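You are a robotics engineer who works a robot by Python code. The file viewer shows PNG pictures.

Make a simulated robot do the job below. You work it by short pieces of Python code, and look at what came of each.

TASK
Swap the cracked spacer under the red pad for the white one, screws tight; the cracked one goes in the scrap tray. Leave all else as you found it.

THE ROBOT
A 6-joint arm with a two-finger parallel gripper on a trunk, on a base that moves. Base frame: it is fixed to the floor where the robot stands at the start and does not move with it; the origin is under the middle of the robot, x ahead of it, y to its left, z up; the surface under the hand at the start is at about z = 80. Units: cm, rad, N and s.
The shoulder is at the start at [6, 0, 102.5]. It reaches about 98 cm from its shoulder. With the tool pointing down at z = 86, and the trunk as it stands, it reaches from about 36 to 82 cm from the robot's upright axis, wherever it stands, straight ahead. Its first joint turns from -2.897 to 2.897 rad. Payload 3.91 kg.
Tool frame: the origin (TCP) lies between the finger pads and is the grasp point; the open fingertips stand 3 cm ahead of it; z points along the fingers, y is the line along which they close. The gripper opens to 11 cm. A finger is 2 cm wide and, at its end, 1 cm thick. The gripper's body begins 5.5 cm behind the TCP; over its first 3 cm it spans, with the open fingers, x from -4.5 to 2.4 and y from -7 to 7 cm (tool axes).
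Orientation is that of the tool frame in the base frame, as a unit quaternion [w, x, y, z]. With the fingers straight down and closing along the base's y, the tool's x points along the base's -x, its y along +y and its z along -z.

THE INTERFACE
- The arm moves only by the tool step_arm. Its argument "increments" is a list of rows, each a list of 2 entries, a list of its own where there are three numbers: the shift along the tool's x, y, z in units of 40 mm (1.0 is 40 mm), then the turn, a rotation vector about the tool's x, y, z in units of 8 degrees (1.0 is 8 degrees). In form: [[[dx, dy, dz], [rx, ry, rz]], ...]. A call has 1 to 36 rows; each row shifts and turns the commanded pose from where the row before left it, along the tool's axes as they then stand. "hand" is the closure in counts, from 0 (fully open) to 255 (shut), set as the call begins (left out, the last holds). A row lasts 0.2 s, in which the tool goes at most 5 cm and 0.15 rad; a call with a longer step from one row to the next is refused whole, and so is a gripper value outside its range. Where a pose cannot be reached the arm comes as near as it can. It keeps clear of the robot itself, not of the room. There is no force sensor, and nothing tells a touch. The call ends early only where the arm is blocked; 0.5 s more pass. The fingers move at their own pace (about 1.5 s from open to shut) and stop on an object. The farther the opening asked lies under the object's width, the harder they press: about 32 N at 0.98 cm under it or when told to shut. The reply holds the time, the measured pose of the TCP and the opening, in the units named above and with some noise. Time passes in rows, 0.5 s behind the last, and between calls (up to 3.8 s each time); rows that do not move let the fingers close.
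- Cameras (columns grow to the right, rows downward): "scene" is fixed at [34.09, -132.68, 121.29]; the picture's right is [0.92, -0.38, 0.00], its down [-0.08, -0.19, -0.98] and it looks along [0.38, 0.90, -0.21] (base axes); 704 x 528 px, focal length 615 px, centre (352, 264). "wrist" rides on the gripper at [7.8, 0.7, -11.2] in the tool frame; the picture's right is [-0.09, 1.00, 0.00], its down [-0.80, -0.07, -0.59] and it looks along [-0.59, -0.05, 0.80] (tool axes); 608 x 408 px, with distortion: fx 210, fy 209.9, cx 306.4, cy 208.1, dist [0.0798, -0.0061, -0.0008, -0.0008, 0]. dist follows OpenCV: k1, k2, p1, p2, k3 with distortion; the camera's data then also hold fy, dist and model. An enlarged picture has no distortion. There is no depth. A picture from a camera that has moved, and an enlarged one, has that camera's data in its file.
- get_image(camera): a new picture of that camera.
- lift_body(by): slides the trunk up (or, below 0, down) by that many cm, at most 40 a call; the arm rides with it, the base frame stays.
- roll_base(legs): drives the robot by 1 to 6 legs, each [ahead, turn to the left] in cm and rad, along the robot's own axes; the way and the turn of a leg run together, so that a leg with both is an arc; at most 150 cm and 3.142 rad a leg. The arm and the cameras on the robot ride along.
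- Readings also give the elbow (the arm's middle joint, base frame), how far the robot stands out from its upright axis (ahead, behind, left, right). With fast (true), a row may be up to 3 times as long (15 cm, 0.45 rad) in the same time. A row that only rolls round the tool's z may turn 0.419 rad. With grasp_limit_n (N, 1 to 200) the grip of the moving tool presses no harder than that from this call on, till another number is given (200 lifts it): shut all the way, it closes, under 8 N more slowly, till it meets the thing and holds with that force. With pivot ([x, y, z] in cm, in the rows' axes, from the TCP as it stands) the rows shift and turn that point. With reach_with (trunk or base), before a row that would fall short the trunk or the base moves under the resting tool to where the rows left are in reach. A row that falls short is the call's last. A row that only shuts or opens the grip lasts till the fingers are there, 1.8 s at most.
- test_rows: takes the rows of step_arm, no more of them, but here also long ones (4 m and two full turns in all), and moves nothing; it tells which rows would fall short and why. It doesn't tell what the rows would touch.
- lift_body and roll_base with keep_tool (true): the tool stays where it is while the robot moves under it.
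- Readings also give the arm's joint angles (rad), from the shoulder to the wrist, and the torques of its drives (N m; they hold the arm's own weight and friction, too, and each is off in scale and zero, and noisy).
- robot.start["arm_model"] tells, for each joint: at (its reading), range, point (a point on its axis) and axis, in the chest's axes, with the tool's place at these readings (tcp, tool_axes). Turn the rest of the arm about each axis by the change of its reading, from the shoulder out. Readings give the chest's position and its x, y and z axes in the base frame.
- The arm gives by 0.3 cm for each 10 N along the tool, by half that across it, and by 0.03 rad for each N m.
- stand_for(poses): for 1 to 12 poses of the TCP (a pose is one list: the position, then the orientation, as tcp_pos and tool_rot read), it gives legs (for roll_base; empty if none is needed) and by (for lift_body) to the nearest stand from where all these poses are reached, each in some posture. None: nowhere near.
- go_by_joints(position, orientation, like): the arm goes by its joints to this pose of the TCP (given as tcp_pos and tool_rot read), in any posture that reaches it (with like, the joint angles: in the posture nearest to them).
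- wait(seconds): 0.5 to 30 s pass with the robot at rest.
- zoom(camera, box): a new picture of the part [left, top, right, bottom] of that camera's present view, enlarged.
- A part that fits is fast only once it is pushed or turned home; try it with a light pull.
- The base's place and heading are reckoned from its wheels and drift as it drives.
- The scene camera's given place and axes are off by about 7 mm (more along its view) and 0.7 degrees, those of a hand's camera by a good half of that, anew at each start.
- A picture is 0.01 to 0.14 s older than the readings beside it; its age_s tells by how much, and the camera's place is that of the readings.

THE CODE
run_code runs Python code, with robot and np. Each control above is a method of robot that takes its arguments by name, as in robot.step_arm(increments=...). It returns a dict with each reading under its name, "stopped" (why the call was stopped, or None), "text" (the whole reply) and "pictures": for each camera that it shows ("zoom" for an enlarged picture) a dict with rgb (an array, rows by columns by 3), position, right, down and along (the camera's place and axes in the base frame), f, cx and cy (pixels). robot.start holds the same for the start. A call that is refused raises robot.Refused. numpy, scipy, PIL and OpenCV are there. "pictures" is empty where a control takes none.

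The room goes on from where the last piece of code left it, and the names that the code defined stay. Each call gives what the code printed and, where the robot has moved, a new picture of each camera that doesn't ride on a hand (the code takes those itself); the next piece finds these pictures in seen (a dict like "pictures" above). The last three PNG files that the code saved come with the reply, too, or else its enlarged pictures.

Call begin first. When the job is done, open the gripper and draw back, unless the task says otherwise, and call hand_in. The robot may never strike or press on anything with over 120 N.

Request:
begin()

```text
The code runs in /workdir/runs/start0.
t: 0.0
tcp_pos: [41.25, 11.81, 120.8]
tool_rot: [0.0, 0.0, 1.0, 0.0]
width: 10.98
joint angles: [-0.321, -0.093, 0.0, 1.806, 0.0, 1.429, 0.321]
joint torques: [0.2, -8.27, -0.52, -9.29, 0.04, 0.02, -0.01]
elbow: [5.6, 0.06, 142.67]
trunk travel left (down, up): [-45.0, 16.0]
robot x, y, heading: [0.29, 0.19, -0.0]
stands out: [46.2, 26.0, 26.3, 26.3]
chest position: [-0.01, -0.09, 102.53]
chest axes: [[1.0, 0.0, 0.0], [0.0, 1.0, 0.0], [0.0, 0.0, 1.0]]
at 0 s; pictures: scene
```

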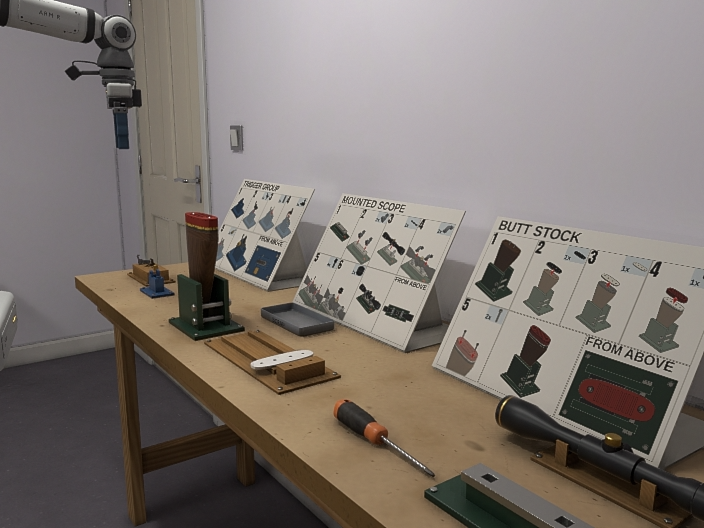

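```python
from PIL import Image
import json
print({k:v for k,v in robot.start.items() if k not in('pictures',)})
def save(p,name):
    Image.fromarray(np.asarray(p['rgb']).astype(np.uint8)).save(name)
r=robot.zoom(camera='scene',box=[430,210,704,470]); save(r['pictures']['zoom'],'a.png')
r=robot.zoom(camera='scene',box=[150,195,290,345]); save(r['pictures']['zoom'],'b.png')
r=robot.get_image(camera='wrist'); save(r['pictures']['wrist'],'c.png')
print({k:v for k,v in r['pictures']['wrist'].items() if k!='rgb'})
```

```text
{'stopped': None, 'text': 't: 0.0\ntcp_pos: [41.25, 11.81, 120.8]\ntool_rot: [0.0, 0.0, 1.0, 0.0]\nwidth: 10.98\njoint angles: [-0.321, -0.093, 0.0, 1.806, 0.0, 1.429, 0.321]\njoint torques: [0.2, -8.27, -0.52, -9.29, 0.04, 0.02, -0.01]\nelbow: [5.6, 0.06, 142.67]\ntrunk travel left (down, up): [-45.0, 16.0]\nrobot x, y, heading: [0.29, 0.19, -0.0]\nstands out: [46.2, 26.0, 26.3, 26.3]\nchest position: [-0.01, -0.09, 102.53]\nchest axes: [[1.0, 0.0, 0.0], [0.0, 1.0, 0.0], [0.0, 0.0, 1.0]]', 't': 0.0, 'tcp_pos': [41.25, 11.81, 120.8], 'tool_rot': [0.0, 0.0, 1.0, 0.0], 'width': 10.98, 'joint angles': [-0.321, -0.093, 0.0, 1.806, 0.0, 1.429, 0.321], 'joint torques': [0.2, -8.27, -0.52, -9.29, 0.04, 0.02, -0.01], 'elbow': [5.6, 0.06, 142.67], 'trunk travel left (down, up)': [-45.0, 16.0], 'robot x, y, heading': [0.29, 0.19, -0.0], 'stands out': [46.2, 26.0, 26.3, 26.3], 'chest position': [-0.01, -0.09, 102.53], 'chest axes': [[1.0, 0.0, 0.0], [0.0, 1.0, 0.0], [0.0, 0.0, 1.0]], 'arm_model': {'at': [-0.32044, -0.0932, 0.0, 1.80589, -0.00017, 1.42908, 0.32044], 'range': [[-2.86234, 2.86234], [-1.46608, 2.05949], [0.0, 0.0], [0.03491, 2.56563], [-2.86234, 2.86234], [-2.00713, 2.00713], [-3.00197, 3.00197]], 'point': [[6.0, 0.0, -15.98], [6.0, 0.0, 0.02], [4.93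, -0.36, 11.96], [6.03, 0.01, 40.19], [17.66, 3.87, 42.26], [41.3, 11.71, 38.71], [41.3, 11.71, 31.71]], 'axis': [[0.0, 0.0, -1.0], [-0.315, 0.9491, 0.0], [0.0, 0.0, 0.0], [-0.315, 0.9491, 0.0], [0.9396, 0.3118, -0.1414], [-0.315, 0.9491, -0.0001], [0.0, -0.0001, -1.0]], 'slides': [False, False, False, False, False, False, False], 'tcp': [41.3, 11.71, 18.21], 'tool_axes': [[-1.0, 0.0, 0.0], [0.0, 1.0, -0.0001], [0.0, -0.0001, -1.0]]}}
{'position': array([ 33.47,  12.52, 131.86]), 'right': array([ 0.0879,  0.9961, -0.0017]), 'down': array([ 0.8011, -0.0698,  0.5943]), 'along': array([ 0.5919, -0.0536, -0.8042]), 'f': 210.0, 'cx': 306.4, 'cy': 208.1, 'fy': 209.9, 'dist': array([ 0.0798, -0.0061, -0.0008, -0.0008,  0.    ]), 'model': 'radial', 'age_s': 0.034}
at 0 s; pictures: a.png, b.png, c.png
```

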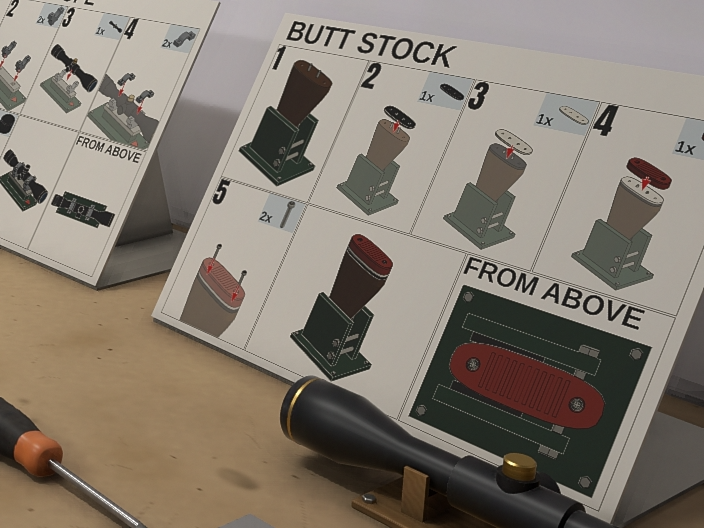

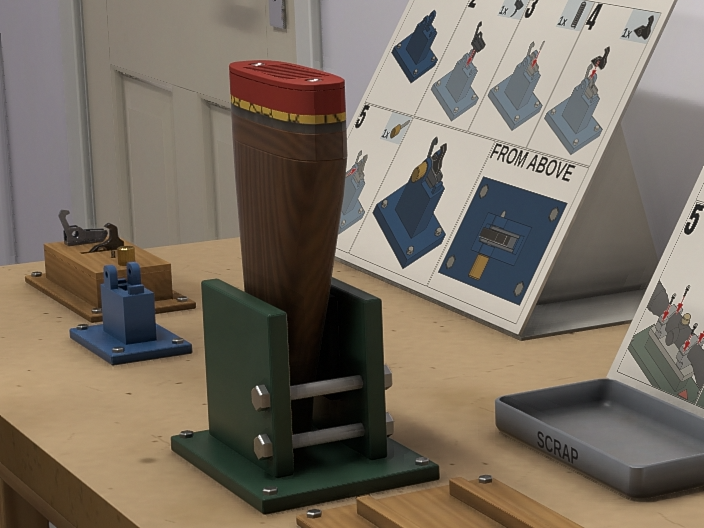

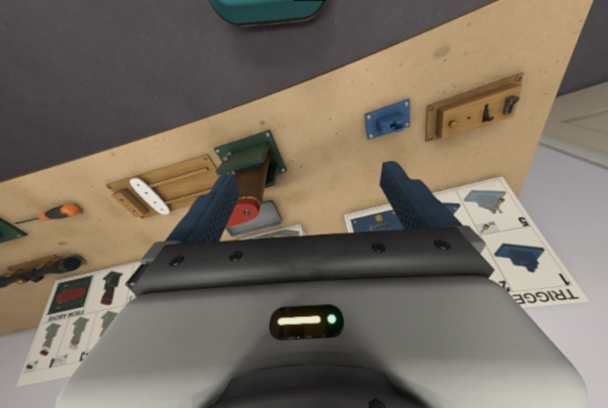

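```python
r=robot.zoom(camera='scene',box=[170,200,235,250]); save(r['pictures']['zoom'],'a.png')
r=robot.zoom(camera='scene',box=[195,290,355,410]); save(r['pictures']['zoom'],'b.png')
r=robot.zoom(camera='scene',box=[320,385,450,485]); save(r['pictures']['zoom'],'c.png')
```

```text
at 0 s; pictures: a.png, b.png, c.png
```

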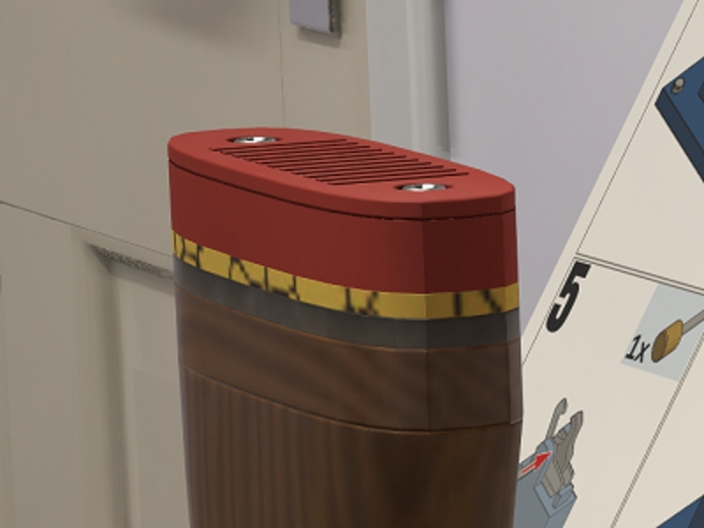

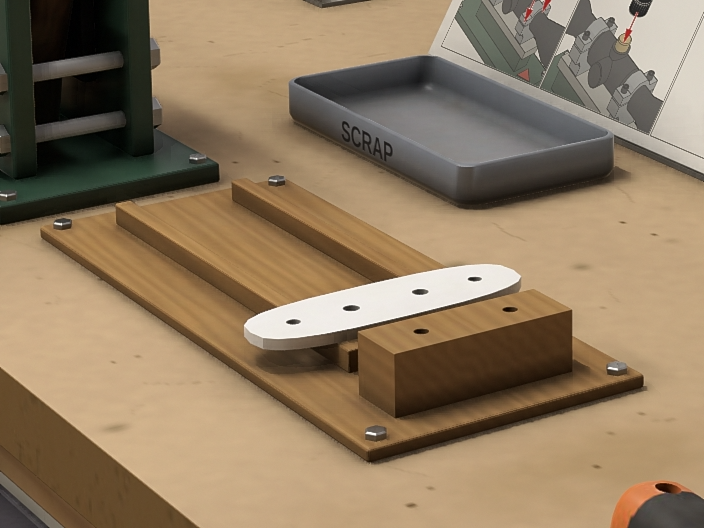

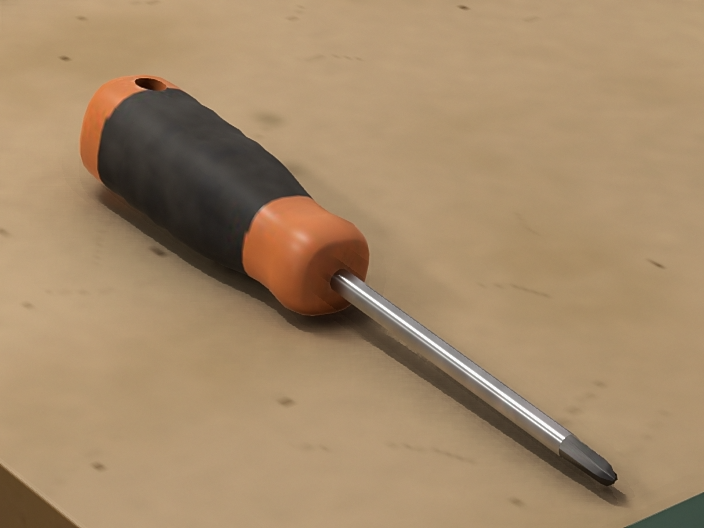

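```python
r=robot.zoom(camera='scene',box=[465,225,625,345]); save(r['pictures']['zoom'],'a.png')
r=robot.zoom(camera='scene',box=[565,245,704,350]); save(r['pictures']['zoom'],'b.png')
r=robot.zoom(camera='scene',box=[435,290,595,410]); save(r['pictures']['zoom'],'c.png')
```

```text
at 0 s; pictures: a.png, b.png, c.png
```

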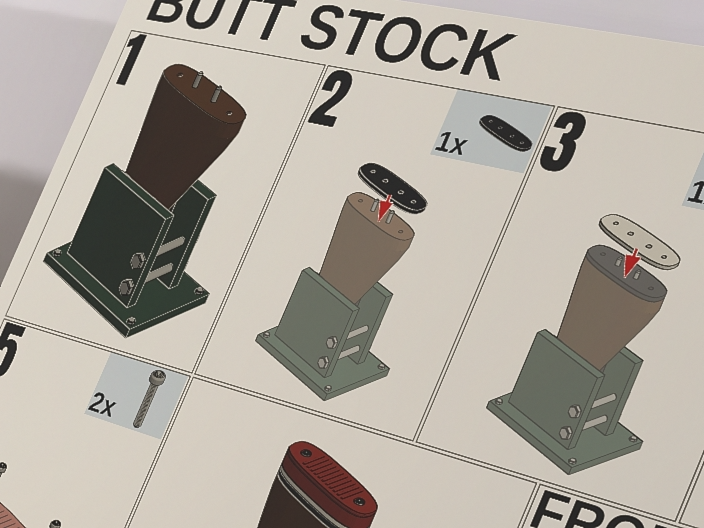

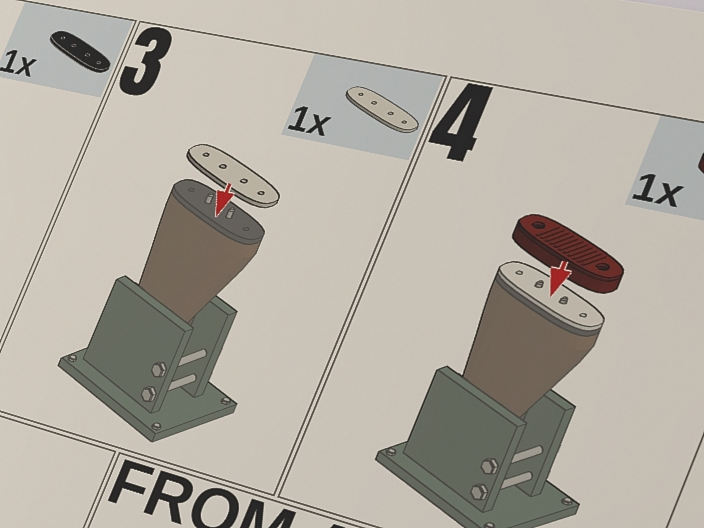

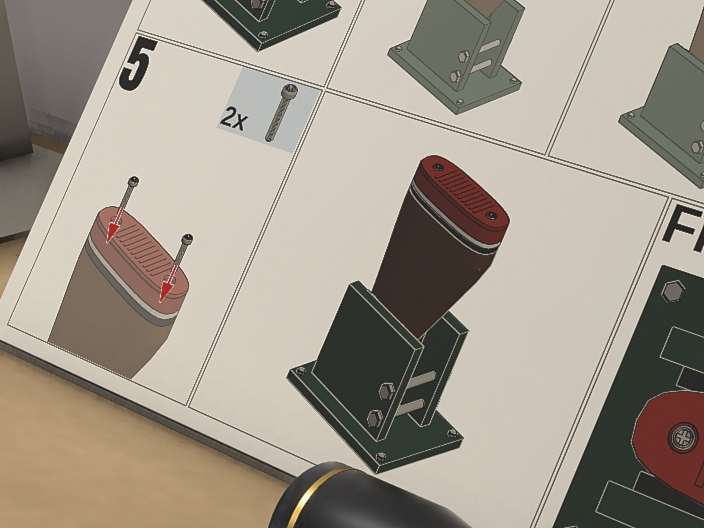

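```python
import cv2
from scipy.spatial.transform import Rotation as Rot
np.set_printoptions(precision=3,suppress=True,linewidth=150)
def q2R(q): return Rot.from_quat([q[1],q[2],q[3],q[0]]).as_matrix()
def R2q(R):
    q=Rot.from_matrix(R).as_quat(); return [q[3],q[0],q[1],q[2]]
def ray(p,u,v):
    if p.get('dist') is not None and np.any(np.asarray(p.get('dist'))!=0):
        K=np.array([[p['f'],0,p['cx']],[0,p.get('fy',p['f']),p['cy']],[0,0,1.]])
        x,y=cv2.undistortPoints(np.array([[[u,v]]],float),K,np.asarray(p['dist'],float))[0,0]
    else:
        x=(u-p['cx'])/p['f']; y=(v-p['cy'])/p.get('fy',p['f'])
    d=np.asarray(p['along'])+x*np.asarray(p['right'])+y*np.asarray(p['down'])
    return np.asarray(p['position'],float), d/np.linalg.norm(d)
def onz(p,u,v,z):
    o,d=ray(p,u,v); return o+d*(z-o[2])/d[2]
def proj(p,X):
    X=np.atleast_2d(X)-np.asarray(p['position'])
    c=np.stack([X@p['right'],X@p['down'],X@p['along']],1)
    if p.get('dist') is not None and np.any(np.asarray(p.get('dist'))!=0):
        K=np.array([[p['f'],0,p['cx']],[0,p.get('fy',p['f']),p['cy']],[0,0,1.]])
        return cv2.projectPoints(c,np.zeros(3),np.zeros(3),K,np.asarray(p['dist'],float))[0][:,0]
    return np.stack([p['cx']+p['f']*c[:,0]/c[:,2],p['cy']+p.get('fy',p['f'])*c[:,1]/c[:,2]],1)
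def tri(obs):
    A=np.zeros((3,3));b=np.zeros(3);rs=[]
    for p,u,v in obs:
        o,d=ray(p,u,v); M=np.eye(3)-np.outer(d,d); A+=M; b+=M@o; rs.append((o,M))
    X=np.linalg.solve(A,b)
    return X,[round(float(np.linalg.norm(M@(X-o))),3) for o,M in rs]
S0=robot.start['pictures']['scene']
print({k:v for k,v in S0.items() if k!='rgb'})
W0=robot.get_image(camera='wrist')['pictures']['wrist']
print('pad',tri([(S0,201,215),(W0,243,212)]))
print('spacer',tri([(S0,282,359),(W0,150,195)]))
print('driver',tri([(S0,340,408),(W0,76,210)]))
for n,(u,v) in dict(tip=(434,475),butt=(338,410),tray=(297,322),tb1=(76,277),tb2=(385,527),vise=(197,340)).items(): print(n,onz(S0,u,v,80))
r=robot.zoom(camera='wrist',box=[90,110,310,250]); save(r['pictures']['zoom'],'a.png')
print({k:v for k,v in r['pictures']['zoom'].items() if k!='rgb'}, r['pictures']['zoom']['rgb'].shape)
```

```text
{'position': array([  34.09, -132.68,  121.29]), 'right': array([ 0.923, -0.384,  0.   ]), 'down': array([-0.08 , -0.193, -0.978]), 'along': array([ 0.376,  0.903, -0.209]), 'f': 614.8, 'cx': 352.0, 'cy': 264.0, 'age_s': 0.027}
pad (array([ 54.236,   0.009, 103.995]), [0.293, 0.293])
spacer (array([ 62.165, -32.785,  82.054]), [0.089, 0.089])
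driver (array([ 65.096, -54.261,  81.807]), [0.329, 0.329])
tip [ 69.861 -73.085  80.   ]
butt [ 65.544 -51.579  80.   ]
tray [73.305 -6.542 80.   ]
tb1 [26.842 60.263 80.   ]
tb2 [ 59.849 -80.003  80.   ]
vise [ 50.786 -10.375  80.   ]
{'position': array([ 33.47,  12.52, 131.86]), 'right': array([ 0.088,  0.996, -0.002]), 'down': array([ 0.801, -0.07 ,  0.594]), 'along': array([ 0.592, -0.054, -0.804]), 'f': 621.4, 'cx': 597.3, 'cy': 285.6, 'age_s': 0.034} (410, 608, 3)
at 0 s; pictures: a.png
```

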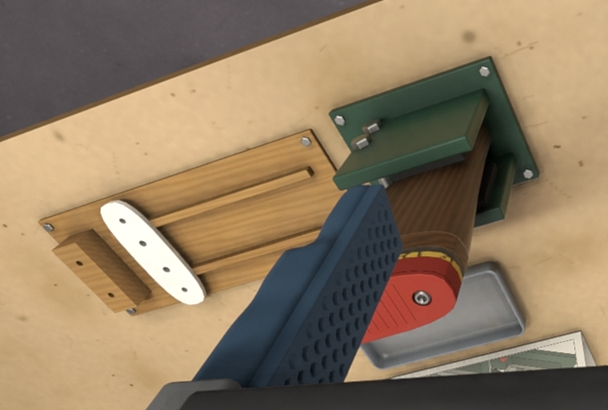

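```python
ST={}
def upd(r):
    ST['r']=r; ST['p']=np.array(r['tcp_pos'],float); ST['R']=q2R(r['tool_rot']); return r
def show(r=None):
    r=r or ST['r']
    print('t',r['t'],'tcp',r['tcp_pos'],'rot',r['tool_rot'],'w',r['width'],'stopped',r['stopped'],'\n  q',r['joint angles'],'tau',r['joint torques'])
rs=[robot.wait(seconds=0.5) for i in range(6)]
for r in rs: print(r['tcp_pos'],r['tool_rot'],r['width'],r['joint angles'],r['joint torques'],r['chest position'],r['robot x, y, heading'])
upd(rs[-1])
CMD={'p':np.mean([r['tcp_pos'] for r in rs],0),'R':q2R([0,0,1,0])}
def rows_for(poses,p=None,R=None):
    p=CMD['p'].copy() if p is None else p; R=CMD['R'].copy() if R is None else R
    rows=[]
    for (p2,R2) in poses:
        d=R.T@(np.asarray(p2)-p)/4.0; w=Rot.from_matrix(R.T@R2).as_rotvec()/np.radians(8)
        rows.append([[float(x) for x in d],[float(x) for x in w]]); p=np.asarray(p2,float);R=R2
    return rows
def interp(p1,R1,p2,R2,v=3.0,w=0.12,n=None):
    rv=Rot.from_matrix(R1.T@R2).as_rotvec(); p2=np.asarray(p2,float)
    n=n or max(1,int(np.ceil(max(np.linalg.norm(p2-p1)/v,np.linalg.norm(rv)/w))))
    return [(p1+(p2-p1)*k/n,R1@Rot.from_rotvec(rv*k/n).as_matrix()) for k in range(1,n+1)]
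def run(poses,**kw):
    for i in range(0,len(poses),36):
        ch=poses[i:i+36]
        r=upd(robot.step_arm(increments=rows_for(ch),**kw))
        CMD['p'],CMD['R']=np.asarray(ch[-1][0],float).copy(),ch[-1][1].copy()
        if r['stopped']:
            print('STOPPED',r['text']); CMD['p'],CMD['R']=ST['p'].copy(),ST['R'].copy(); return r
    return r
def goto(p=None,R=None,v=3.0,w=0.12,n=None,**kw):
    p=CMD['p'] if p is None else np.asarray(p,float); R=CMD['R'] if R is None else R
    return run(interp(CMD['p'],CMD['R'],p,R,v,w,n),**kw)
def err():
    return ST['p']-CMD['p'], Rot.from_matrix(ST['R']@CMD['R'].T).as_rotvec()
def Rz(a): return Rot.from_euler('z',a,degrees=True).as_matrix()
def Ry(a): return Rot.from_euler('y',a,degrees=True).as_matrix()
def Rx(a): return Rot.from_euler('x',a,degrees=True).as_matrix()
RD=q2R([0,0,1,0])
def down(yaw=0,tilt=0): return Rz(yaw)@Ry(tilt)@RD
r=goto([50,1,120],down(13)); print(r['text']); print(err(), r['pictures'].keys())
W1=robot.get_image(camera='wrist')['pictures']['wrist']; save(W1,'a.png')
```

```text
[41.25, 11.81, 120.79] [0.0, 0.0, 1.0, 0.0] 10.98 [-0.321, -0.093, 0.0, 1.806, 0.0, 1.429, 0.321] [0.49, -8.71, -0.17, -9.21, -0.01, 0.06, -0.03] [-0.01, -0.09, 102.53] [0.29, 0.19, -0.0]
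[41.25, 11.81, 120.8] [0.0, 0.0, 1.0, 0.0] 10.98 [-0.321, -0.093, 0.0, 1.806, 0.0, 1.429, 0.321] [0.25, -8.62, -0.41, -9.06, 0.03, 0.03, -0.04] [-0.01, -0.09, 102.53] [0.29, 0.19, -0.0]
[41.25, 11.81, 120.8] [0.0, 0.0, 1.0, 0.0] 10.98 [-0.321, -0.093, 0.0, 1.806, 0.0, 1.429, 0.321] [0.39, -8.48, -0.72, -9.07, 0.02, 0.02, -0.02] [-0.01, -0.09, 102.53] [0.29, 0.19, -0.0]
[41.25, 11.81, 120.8] [0.0, 0.0, 1.0, 0.0] 10.98 [-0.321, -0.093, 0.0, 1.806, 0.0, 1.429, 0.321] [0.66, -8.4, -0.51, -9.12, -0.01, 0.02, -0.05] [-0.01, -0.09, 102.53] [0.29, 0.19, -0.0]
[41.25, 11.81, 120.8] [0.0, 0.0, 1.0, 0.0] 10.98 [-0.321, -0.093, 0.0, 1.806, 0.0, 1.429, 0.321] [0.34, -8.35, -0.53, -9.11, -0.01, 0.06, -0.03] [-0.01, -0.09, 102.53] [0.29, 0.19, -0.0]
[41.25, 11.81, 120.8] [0.0, 0.0, 1.0, 0.0] 10.98 [-0.321, -0.093, 0.0, 1.806, 0.0, 1.429, 0.321] [0.42, -8.34, -0.4, -9.19, 0.02, 0.07, -0.08] [-0.01, -0.09, 102.53] [0.29, 0.19, -0.0]
t: 4.5
tcp_pos: [49.98, 0.82, 119.85]
tool_rot: [0.0, -0.112, 0.994, 0.003]
width: 10.98
joint angles: [-0.017, 0.075, 0.0, 1.644, 0.005, 1.422, -0.209]
joint torques: [0.82, -12.52, -0.58, -9.0, -0.08, 0.03, 0.02]
elbow: [12.81, -0.12, 141.95]
joints allow a turn about the tool's z of: [3.142, -2.793]
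trunk travel left (down, up): [-45.0, 16.0]
robot x, y, heading: [0.29, 0.19, -0.0]
stands out: [54.7, 26.0, 26.3, 26.3]
chest position: [-0.02, -0.06, 102.54]
chest axes: [[1.0, 0.0, 0.0001], [0.0, 1.0, -0.0003], [-0.0001, 0.0003, 1.0]]
(array([-0.02, -0.18, -0.15]), array([ 0.006,  0.001, -0.002])) dict_keys([])
at 4 s; pictures: scene, a.png
```

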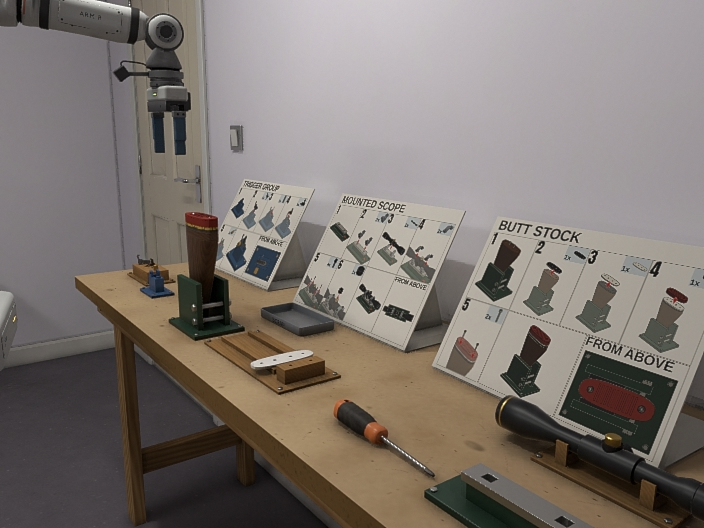

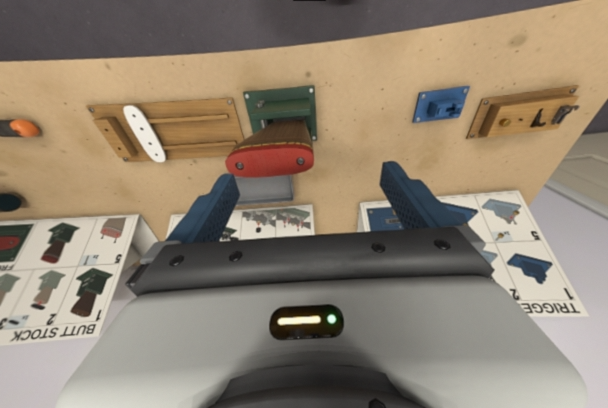

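```python
r=upd(robot.wait(seconds=1)); print(err())
r=goto([42,0,122],down(0)); print(err())
r=upd(robot.roll_base(legs=[[0,np.radians(-78)]])); print(r['text'])
CMD['p'],CMD['R']=ST['p'].copy(),ST['R'].copy()
W=robot.get_image(camera='wrist')['pictures']['wrist']; save(W,'a.png')
```

```text
(array([-0.02, -0.19, -0.17]), array([ 0.004,  0.   , -0.004]))
(array([ 0.04, -0.1 , -0.22]), array([ 0.   , -0.002, -0.   ]))
t: 10.7
tcp_pos: [9.96, -40.87, 121.74]
tool_rot: [0.001, 0.628, 0.779, 0.001]
width: 10.98
joint angles: [0.005, -0.122, 0.0, 1.805, 0.002, 1.459, -0.007]
joint torques: [0.05, -6.86, -0.36, -9.51, -0.04, -0.03, 0.0]
elbow: [2.53, -4.35, 142.5]
trunk travel left (down, up): [-45.0, 16.0]
robot x, y, heading: [1.39, 0.24, -1.359]
stands out: [46.6, 26.0, 26.3, 26.3]
chest position: [1.32, 0.3, 102.54]
chest axes: [[0.2093, -0.9778, 0.0002], [0.9778, 0.2093, 0.0002], [-0.0002, 0.0002, 1.0]]
at 11 s; pictures: scene, a.png
```

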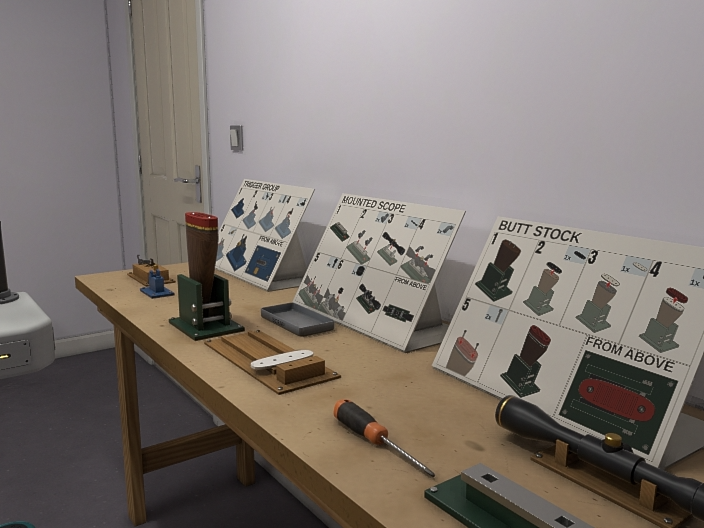

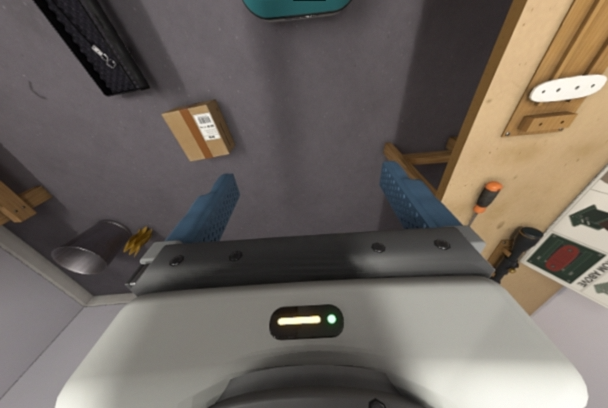

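```python
h=np.radians(-77.9); eh=np.array([np.cos(h),np.sin(h),0]); el=np.array([-np.sin(h),np.cos(h),0]); c=np.array([1.39,.24,0])
for n,(u,v,z) in dict(box1=(216,100,0),box2=(233,151,0),box3=(163,113,8),case1=(149,88,0),case2=(102,0,0),leg=(387,147,0),base1=(297,22,20),base2=(350,2,20),edge1=(510,0,80),edge2=(440,195,80),edge3=(480,80,80)).items():
    X=onz(W,u,v,z); print(n,X,'ahead',round((X-c)@eh,1),'left',round((X-c)@el,1))
```

```text
box1 [-37.9   -62.555   0.   ] ahead 53.2 left -51.6
box2 [-31.559 -90.851   0.   ] ahead 82.2 left -51.3
box3 [-63.372 -71.396   8.   ] ahead 56.5 left -78.3
case1 [-71.305 -62.272   0.   ] ahead 45.9 left -84.2
case2 [-78.789 -31.82    0.   ] ahead 14.5 left -85.1
leg [ 66.367 -76.14    0.   ] ahead 88.3 left 47.5
base1 [  4.566 -26.566  20.   ] ahead 26.9 left -2.5
base2 [ 23.743 -19.033  20.   ] ahead 23.5 left 17.8
edge1 [ 42.794 -23.945  80.   ] ahead 32.3 left 35.4
edge2 [ 51.916 -62.459  80.   ] ahead 71.9 left 36.3
edge3 [ 45.33  -34.889  80.   ] ahead 43.6 left 35.6
at 11 s; pictures: none, as the robot has not moved
```

```python
r=upd(robot.roll_base(legs=[[0,np.radians(-10)],[38,0],[0,np.radians(100)]])); print(r['text'])
CMD['p'],CMD['R']=ST['p'].copy(),ST['R'].copy()
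W=robot.get_image(camera='wrist')['pictures']['wrist']; save(W,'a.png')
```

```text
t: 18.9
tcp_pos: [43.98, -29.83, 121.63]
tool_rot: [0.0, -0.12, 0.993, 0.002]
width: 10.98
joint angles: [0.007, -0.124, 0.0, 1.806, 0.003, 1.457, -0.009]
joint torques: [0.82, -7.49, -0.73, -9.46, -0.01, 0.05, -0.07]
elbow: [7.51, -38.34, 142.71]
trunk travel left (down, up): [-45.0, 16.0]
robot x, y, heading: [3.01, -39.37, 0.238]
stands out: [46.6, 26.0, 26.3, 26.3]
chest position: [3.0, -39.67, 102.33]
chest axes: [[0.9713, 0.2377, -0.0001], [-0.2377, 0.9713, 0.0002], [0.0001, -0.0001, 1.0]]
at 19 s; pictures: scene, a.png
```

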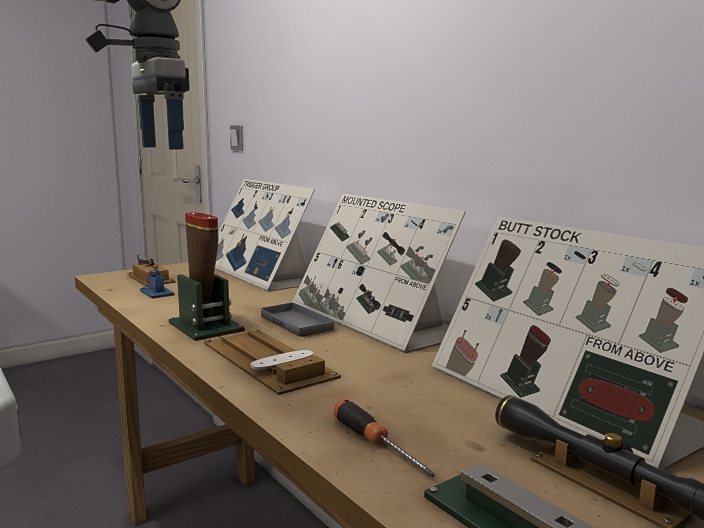

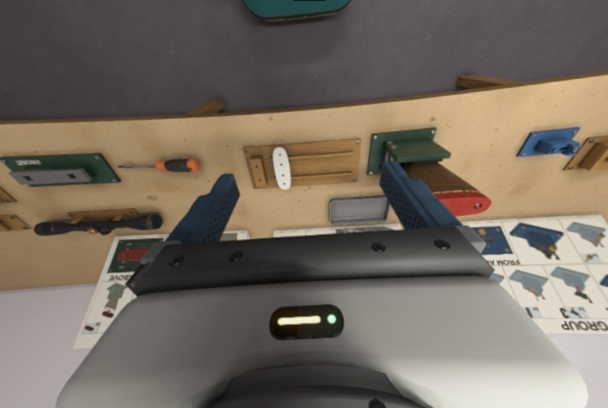

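```python
r=goto([52,-31,112],down(13)); print(err())
for i in range(3):
    r=goto(); print('zero',err())
for d in ([0.1,0,0],[0.1,0,0],[-0.1,0,0],[-0.1,0,0],[0,0.1,0],[0,0.1,0],[0,-.1,0],[0,-.1,0],[0,0,.1],[0,0,.1],[0,0,-.1],[0,0,-.1]):
    r=goto(CMD['p']+d); print(d,ST['p'],err(),r['chest position'])
print(r['text'])
```

```text
(array([0.  , 0.05, 0.09]), array([ 0.002,  0.   , -0.004]))
zero (array([-0.01,  0.08,  0.09]), array([ 0.   , -0.002, -0.004]))
zero (array([-0.01,  0.08,  0.08]), array([ 0.   , -0.002, -0.004]))
zero (array([-0.01,  0.08,  0.08]), array([ 0.   , -0.002, -0.004]))
[0.1, 0, 0] [ 52.   -30.94 112.08] (array([-0.1 ,  0.06,  0.08]), array([ 0.   , -0.002, -0.004])) [3.0, -39.66, 102.33]
[0.1, 0, 0] [ 52.13 -30.79 112.11] (array([-0.07,  0.21,  0.11]), array([ 0.   , -0.002, -0.004])) [2.99, -39.66, 102.33]
[-0.1, 0, 0] [ 52.13 -30.79 112.11] (array([0.03, 0.21, 0.11]), array([ 0.   , -0.002, -0.004])) [2.98, -39.66, 102.33]
[-0.1, 0, 0] [ 51.9  -30.88 112.03] (array([-0.1 ,  0.12,  0.03]), array([ 0.   , -0.002, -0.004])) [2.97, -39.66, 102.33]
[0, 0.1, 0] [ 51.92 -30.87 112.03] (array([-0.08,  0.03,  0.03]), array([ 0.   , -0.002, -0.004])) [2.98, -39.66, 102.33]
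[0, 0.1, 0] [ 51.93 -30.73 112.12] (array([-0.07,  0.07,  0.12]), array([ 0.   , -0.002, -0.004])) [2.98, -39.65, 102.33]
[0, -0.1, 0] [ 51.99 -30.78 112.13] (array([-0.01,  0.12,  0.13]), array([ 0.   , -0.002, -0.004])) [2.99, -39.66, 102.33]
[0, -0.1, 0] [ 51.99 -30.92 112.14] (array([-0.01,  0.08,  0.14]), array([ 0.   , -0.002, -0.004])) [2.98, -39.66, 102.33]
[0, 0, 0.1] [ 51.83 -31.07 112.25] (array([-0.17, -0.07,  0.15]), array([ 0.   , -0.002, -0.004])) [2.98, -39.66, 102.33]
[0, 0, 0.1] [ 51.9  -31.   112.39] (array([-0.1 ,  0.  ,  0.19]), array([ 0.   , -0.002, -0.004])) [2.98, -39.66, 102.33]
[0, 0, -0.1] [ 51.9  -31.01 112.26] (array([-0.1 , -0.01,  0.16]), array([ 0.   , -0.002, -0.004])) [2.99, -39.65, 102.33]
[0, 0, -0.1] [ 51.82 -31.06 112.16] (array([-0.18, -0.06,  0.16]), array([ 0.   , -0.002, -0.004])) [2.99, -39.65, 102.33]
t: 26.8
tcp_pos: [51.82, -31.06, 112.16]
tool_rot: [0.001, -0.111, 0.994, 0.0]
width: 10.98
joint angles: [0.075, 0.096, 0.0, 1.829, 0.0, 1.213, -0.059]
joint torques: [0.32, -12.09, -0.55, -8.48, -0.03, -0.05, 0.0]
elbow: [16.15, -36.79, 142.13]
joints allow a turn about the tool's z of: [2.967, -2.793]
trunk travel left (down, up): [-45.0, 16.0]
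robot x, y, heading: [3.01, -39.37, 0.24]
stands out: [54.1, 26.0, 26.3, 26.3]
chest position: [2.99, -39.65, 102.33]
chest axes: [[0.9713, 0.2378, -0.0001], [-0.2378, 0.9713, 0.0], [0.0001, 0.0, 1.0]]
at 27 s; pictures: scene
```

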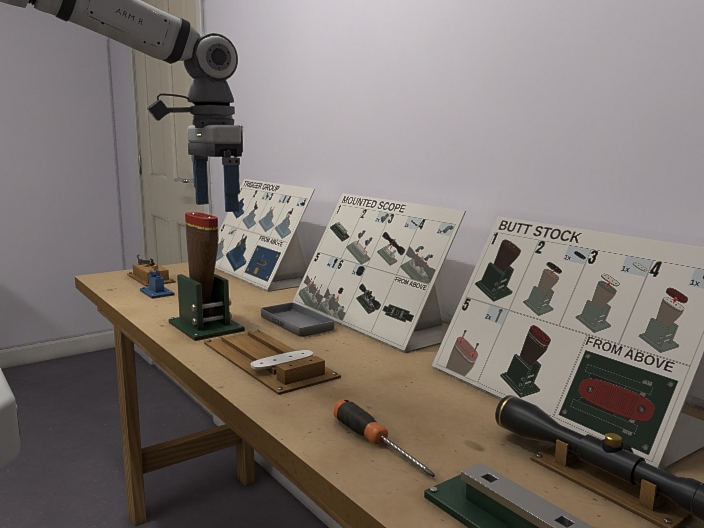

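```python
SP=onz(W,282,168,82.1); print(SP, onz(W,180,165,81.6))
CAMP=np.array([7.8,0.7,-11.2])
def look(X,half=60,cam='wrist',name=None):
    if cam=='wrist':
        p=robot.get_image(camera='wrist')['pictures']['wrist']; ST['W']=p; Wd,Hd=608,408
    else: p=S0; Wd,Hd=704,528
    u,v=proj(p,X)[0]; hw=half; hh=half*Hd/Wd
    u=np.clip(u,hw,Wd-hw); v=np.clip(v,hh,Hd-hh)
    r=robot.zoom(camera=cam,box=[int(round(u-hw)),int(round(v-hh)),int(round(u+hw)),int(round(v+hh))])
    z=r['pictures']['zoom']; z['tcp']=np.array(r['tcp_pos']) if 'tcp_pos' in r else ST['p'].copy()
    z['Rt']=q2R(r['tool_rot']) if 'tool_rot' in r else ST['R'].copy()
    if name: save(z,name)
    return z
def viewpose(X,R,dist=22,dirt=(-0.33,-0.03,0.943)):
    d=np.array(dirt);d=d/np.linalg.norm(d)
    return np.asarray(X)-R@(CAMP+d*dist)
CAL=[]
for yaw,tilt,dist in [(13,0,24),(13,20,24),(13,-20,28),(60,0,24),(105,0,24),(-30,0,24),(-75,0,24),(13,0,34)]:
    R=down(yaw,tilt); p=viewpose(SP,R,dist); print(yaw,tilt,p)
    r=goto(p,R)
    if r['stopped']: break
    robot.wait(seconds=0.5)
    z=look(SP,85); CAL.append(z)
def sheet(ps,name,cols=2,s=1.0):
    ims=[np.asarray(p['rgb'] if isinstance(p,dict) else p).astype(np.uint8) for p in ps]
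    ims=[cv2.resize(i,None,fx=s,fy=s,interpolation=cv2.INTER_AREA if s<1 else cv2.INTER_CUBIC) for i in ims]
    h=max(i.shape[0] for i in ims); w=max(i.shape[1] for i in ims)
    rows=(len(ims)+cols-1)//cols; S=np.zeros((rows*h,cols*w,3),np.uint8)
    for k,i in enumerate(ims): S[k//cols*h:k//cols*h+i.shape[0],k%cols*w:k%cols*w+i.shape[1]]=i
    Image.fromarray(S).save(name)
sheet(CAL[:4],'a.png'); sheet(CAL[4:],'b.png')
print({k:v for k,v in z.items() if k!='rgb'})
```

```text
[ 61.272 -33.517  82.1  ] [ 64.913 -59.295  81.6  ]
13 0 [ 61.147 -33.525  93.543]
13 20 [ 64.968 -32.643  92.895]
13 -20 [ 54.847 -34.856  95.905]
60 0 [ 61.193 -33.614  93.543]
105 0 [ 61.284 -33.641  93.543]
-30 0 [ 61.175 -33.437  93.543]
-75 0 [ 61.26  -33.392  93.543]
13 0 [ 57.862 -33.975 102.977]
{'position': array([ 49.88, -35.04, 114.42]), 'right': array([-0.142,  0.99 , -0.002]), 'down': array([0.794, 0.115, 0.597]), 'along': array([ 0.591,  0.084, -0.802]), 'f': 760.6, 'cx': 305.0, 'cy': 434.7, 'age_s': 0.041, 'tcp': array([ 57.63, -33.96, 103.2 ]), 'Rt': array([[-0.973, -0.23 ,  0.004],
       [-0.23 ,  0.973,  0.   ],
       [-0.004, -0.   , -1.   ]])}
at 48 s; pictures: scene, a.png, b.png
```

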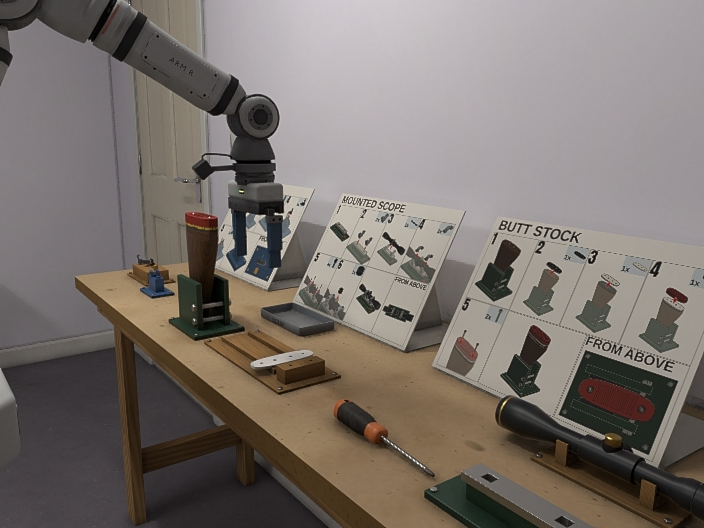

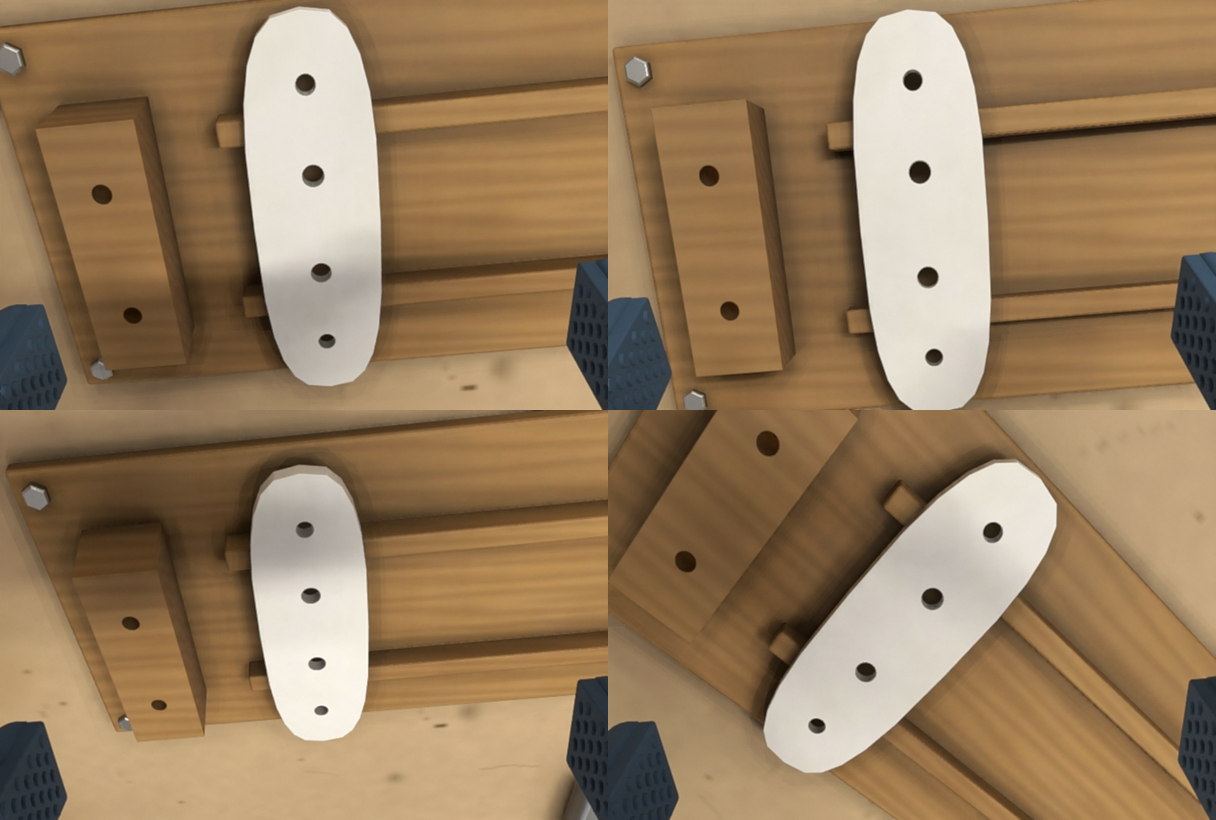

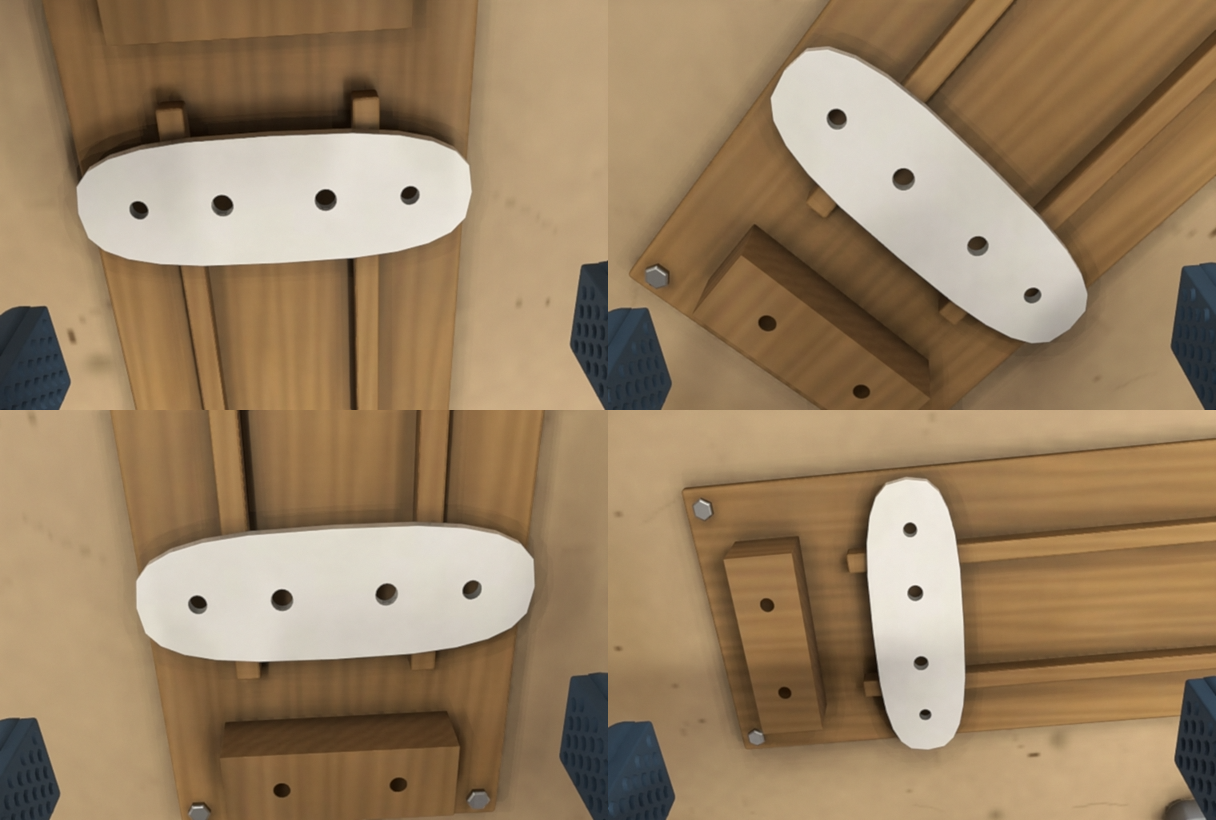

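```python
from scipy.optimize import least_squares
from scipy import ndimage as ndi
def blob(p,u,v,rad=18,frac=0.72):
    g=np.asarray(p['rgb']).astype(float).mean(2)
    H,Wd=g.shape
    for it in range(2):
        ang=np.linspace(0,2*np.pi,48,endpoint=False); rr=np.arange(0,rad,0.25); pts=[]
        for a in ang:
            pr=ndi.map_coordinates(g,[v+rr*np.sin(a),u+rr*np.cos(a)],order=1,mode='nearest')
            bg=np.median(pr[-10:]); 
            gr=np.gradient(ndi.gaussian_filter1d(pr,2))
            k=np.where(pr<bg*0.88)[0]
            if len(k)==0: continue
            k=k[-1]; lo=max(0,k-12); j=lo+np.argmax(gr[lo:k+3])
            pts.append([u+rr[j]*np.cos(a),v+rr[j]*np.sin(a)])
        e=cv2.fitEllipse(np.array(pts,np.float32)); u,v=e[0]
    return u,v,e[1]
guess=[[(305,84),(313,175),(321,272),(327,341),(101,194),(132,315)],
[(304,80),(312,172),(320,277),(326,357),(101,175),(122,311)],
[(304,119),(310,185),(317,253),(321,300),(130,213),(159,295)],
[(385,122),(324,189),(258,262),(209,316),(159,33),(77,151)],
[(410,195),(325,200),(222,205),(139,210),None,None],
[(229,118),(295,179),(370,245),(424,295),(159,323),(253,391)],
[(197,194),(282,190),(386,184),(472,179),(281,380),(398,375)],
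[(302,119),(307,183),(313,253),(317,304),(159,195),(176,282)]]
OBS=[]
for i,g in enumerate(guess):
    for j,uv in enumerate(g):
        if uv: 
            u,v,ax=blob(CAL[i],*uv,rad=17); OBS.append((i,j,u,v))
HE=np.zeros(6)
def fix(p,he=None):
    he=HE if he is None else he
    C=np.stack([p['right'],p['down'],p['along']],1); U,_,Vt=np.linalg.svd(C); C=U@Vt
    C2=C@Rot.from_rotvec(he[3:6]).as_matrix()
    q=dict(p); q['position']=np.asarray(p['position'])+C@he[:3]; q['right'],q['down'],q['along']=C2.T
    return q
X0=np.array([tri([(CAL[i],u,v) for i,jj,u,v in OBS if jj==j])[0] for j in range(6)])
def res(x):
    P=[fix(c,x[:6]) for c in CAL]; X=x[6:].reshape(-1,3)
    return np.concatenate([proj(P[i],X[j])[0]-[u,v] for i,j,u,v in OBS])
x0=np.r_[np.zeros(6),X0.ravel()]
print('before',np.sqrt(np.mean(res(x0)**2)))
s=least_squares(res,x0); print('after',np.sqrt(np.mean(s.fun**2))); print(s.x[:3],np.degrees(s.x[3:6])); print(s.x[6:].reshape(-1,3))
cov=np.linalg.inv(s.jac.T@s.jac)*np.mean(s.fun**2); print(np.sqrt(np.diag(cov))[:9])
f=s.fun.reshape(-1,2)
for i in range(8): print(i,np.round([f[k] for k,o in enumerate(OBS) if o[0]==i],1).tolist())
```

```text
before 2.5910264542603327
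after 1.151557463211445
[-0.174  0.693 -1.488] [-0.045  0.499 -0.531]
[[ 57.949 -34.081  82.543]
 [ 60.565 -33.446  82.52 ]
 [ 63.787 -32.664  82.498]
 [ 66.414 -32.027  82.475]
 [ 61.663 -39.734  83.753]
 [ 65.674 -38.759  83.743]]
[0.06  0.121 0.407 0.002 0.006 0.016 0.055 0.053 0.051]
0 [[-2.1, -1.4], [-1.9, -1.1], [-1.7, -0.9], [-1.7, -0.7], [-1.9, -0.9], [-1.6, -0.7]]
1 [[-0.3, -0.3], [-0.4, -0.5], [-0.3, -0.3], [-0.3, -0.4], [0.2, -1.0], [0.2, -1.0]]
2 [[-1.4, -0.9], [-1.2, -1.0], [-0.9, -1.1], [-0.7, -1.1], [-0.2, -0.1], [-0.0, -0.2]]
3 [[-0.3, -0.2], [-0.4, -0.5], [-0.4, -0.8], [-0.4, -1.1], [0.7, 0.9], [0.9, 0.3]]
4 [[-0.5, 4.0], [-0.4, 3.5], [0.1, 2.9], [0.4, 2.5]]
5 [[0.2, -0.8], [0.3, -0.8], [0.5, -0.6], [0.7, -0.5], [0.5, -0.4], [0.6, -0.2]]
6 [[3.0, 0.6], [2.5, 0.6], [1.9, 0.6], [1.6, 0.5], [1.9, 0.1], [1.5, 0.3]]
7 [[0.4, -0.4], [0.4, 0.1], [0.3, 0.6], [0.3, 1.0], [-0.2, 0.4], [-0.2, 0.9]]
at 48 s; pictures: none, as the robot has not moved
```

```python
XS=s.x[6:].reshape(-1,3).copy(); HE=s.x[:6].copy(); SP=XS[:4].mean(0)
def lookf(X,half=60,name=None):
    p=robot.get_image(camera='wrist')['pictures']['wrist']; ST['W']=fix(p)
    u,v=proj(ST['W'],X)[0]; hw=half; hh=half*408/608
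    u=np.clip(u,hw,608-hw); v=np.clip(v,hh,408-hh)
    r=robot.zoom(camera='wrist',box=[int(round(u-hw)),int(round(v-hh)),int(round(u+hw)),int(round(v+hh))])
    z=r['pictures']['zoom']; z['raw']={k:z[k] for k in ('position','right','down','along')}
    if name: save(z,name)
    return fix(z)
def unfix(z):
    q=dict(z); q.update(z['raw']); return q
for p,yaw,tilt,half in [([62,-45,96],13,0,95),([60,-22,100],13,0,85),([70,-31,97],13,0,95),([52,-36,98],13,0,85),([61,-33.5,88],13,0,110),([62,-33,112],13,0,55),([58,-42,96],60,10,95),([67,-27,97],-30,0,95)]:
    R=down(yaw,tilt); r=goto(p,R)
    if r['stopped']: break
    robot.wait(seconds=0.5)
    z=lookf(SP,half); CAL.append(unfix(z))
sheet(CAL[8:12],'a.png'); sheet(CAL[12:],'b.png')
for c in CAL[8:]: print(np.round(proj(fix(c),XS)).tolist())
```

```text
[[332.0, 89.0], [319.0, 162.0], [305.0, 241.0], [295.0, 297.0], [159.0, 176.0], [156.0, 275.0]]
[[259.0, 77.0], [283.0, 157.0], [310.0, 244.0], [329.0, 307.0], [97.0, 169.0], [145.0, 279.0]]
[[287.0, -46.0], [297.0, 75.0], [307.0, 202.0], [315.0, 290.0], [79.0, 77.0], [116.0, 238.0]]
[[300.0, 116.0], [304.0, 171.0], [309.0, 232.0], [312.0, 277.0], [155.0, 189.0], [171.0, 265.0]]
[[294.0, 74.0], [301.0, 157.0], [309.0, 243.0], [313.0, 301.0], [98.0, 177.0], [131.0, 284.0]]
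[[290.0, 51.0], [298.0, 146.0], [306.0, 252.0], [313.0, 332.0], [97.0, 158.0], [120.0, 291.0]]
[[371.0, 143.0], [329.0, 183.0], [280.0, 228.0], [243.0, 262.0], [228.0, 98.0], [167.0, 164.0]]
[[194.0, 118.0], [259.0, 170.0], [333.0, 229.0], [388.0, 272.0], [159.0, 295.0], [250.0, 356.0]]
at 68 s; pictures: scene, a.png, b.png
```

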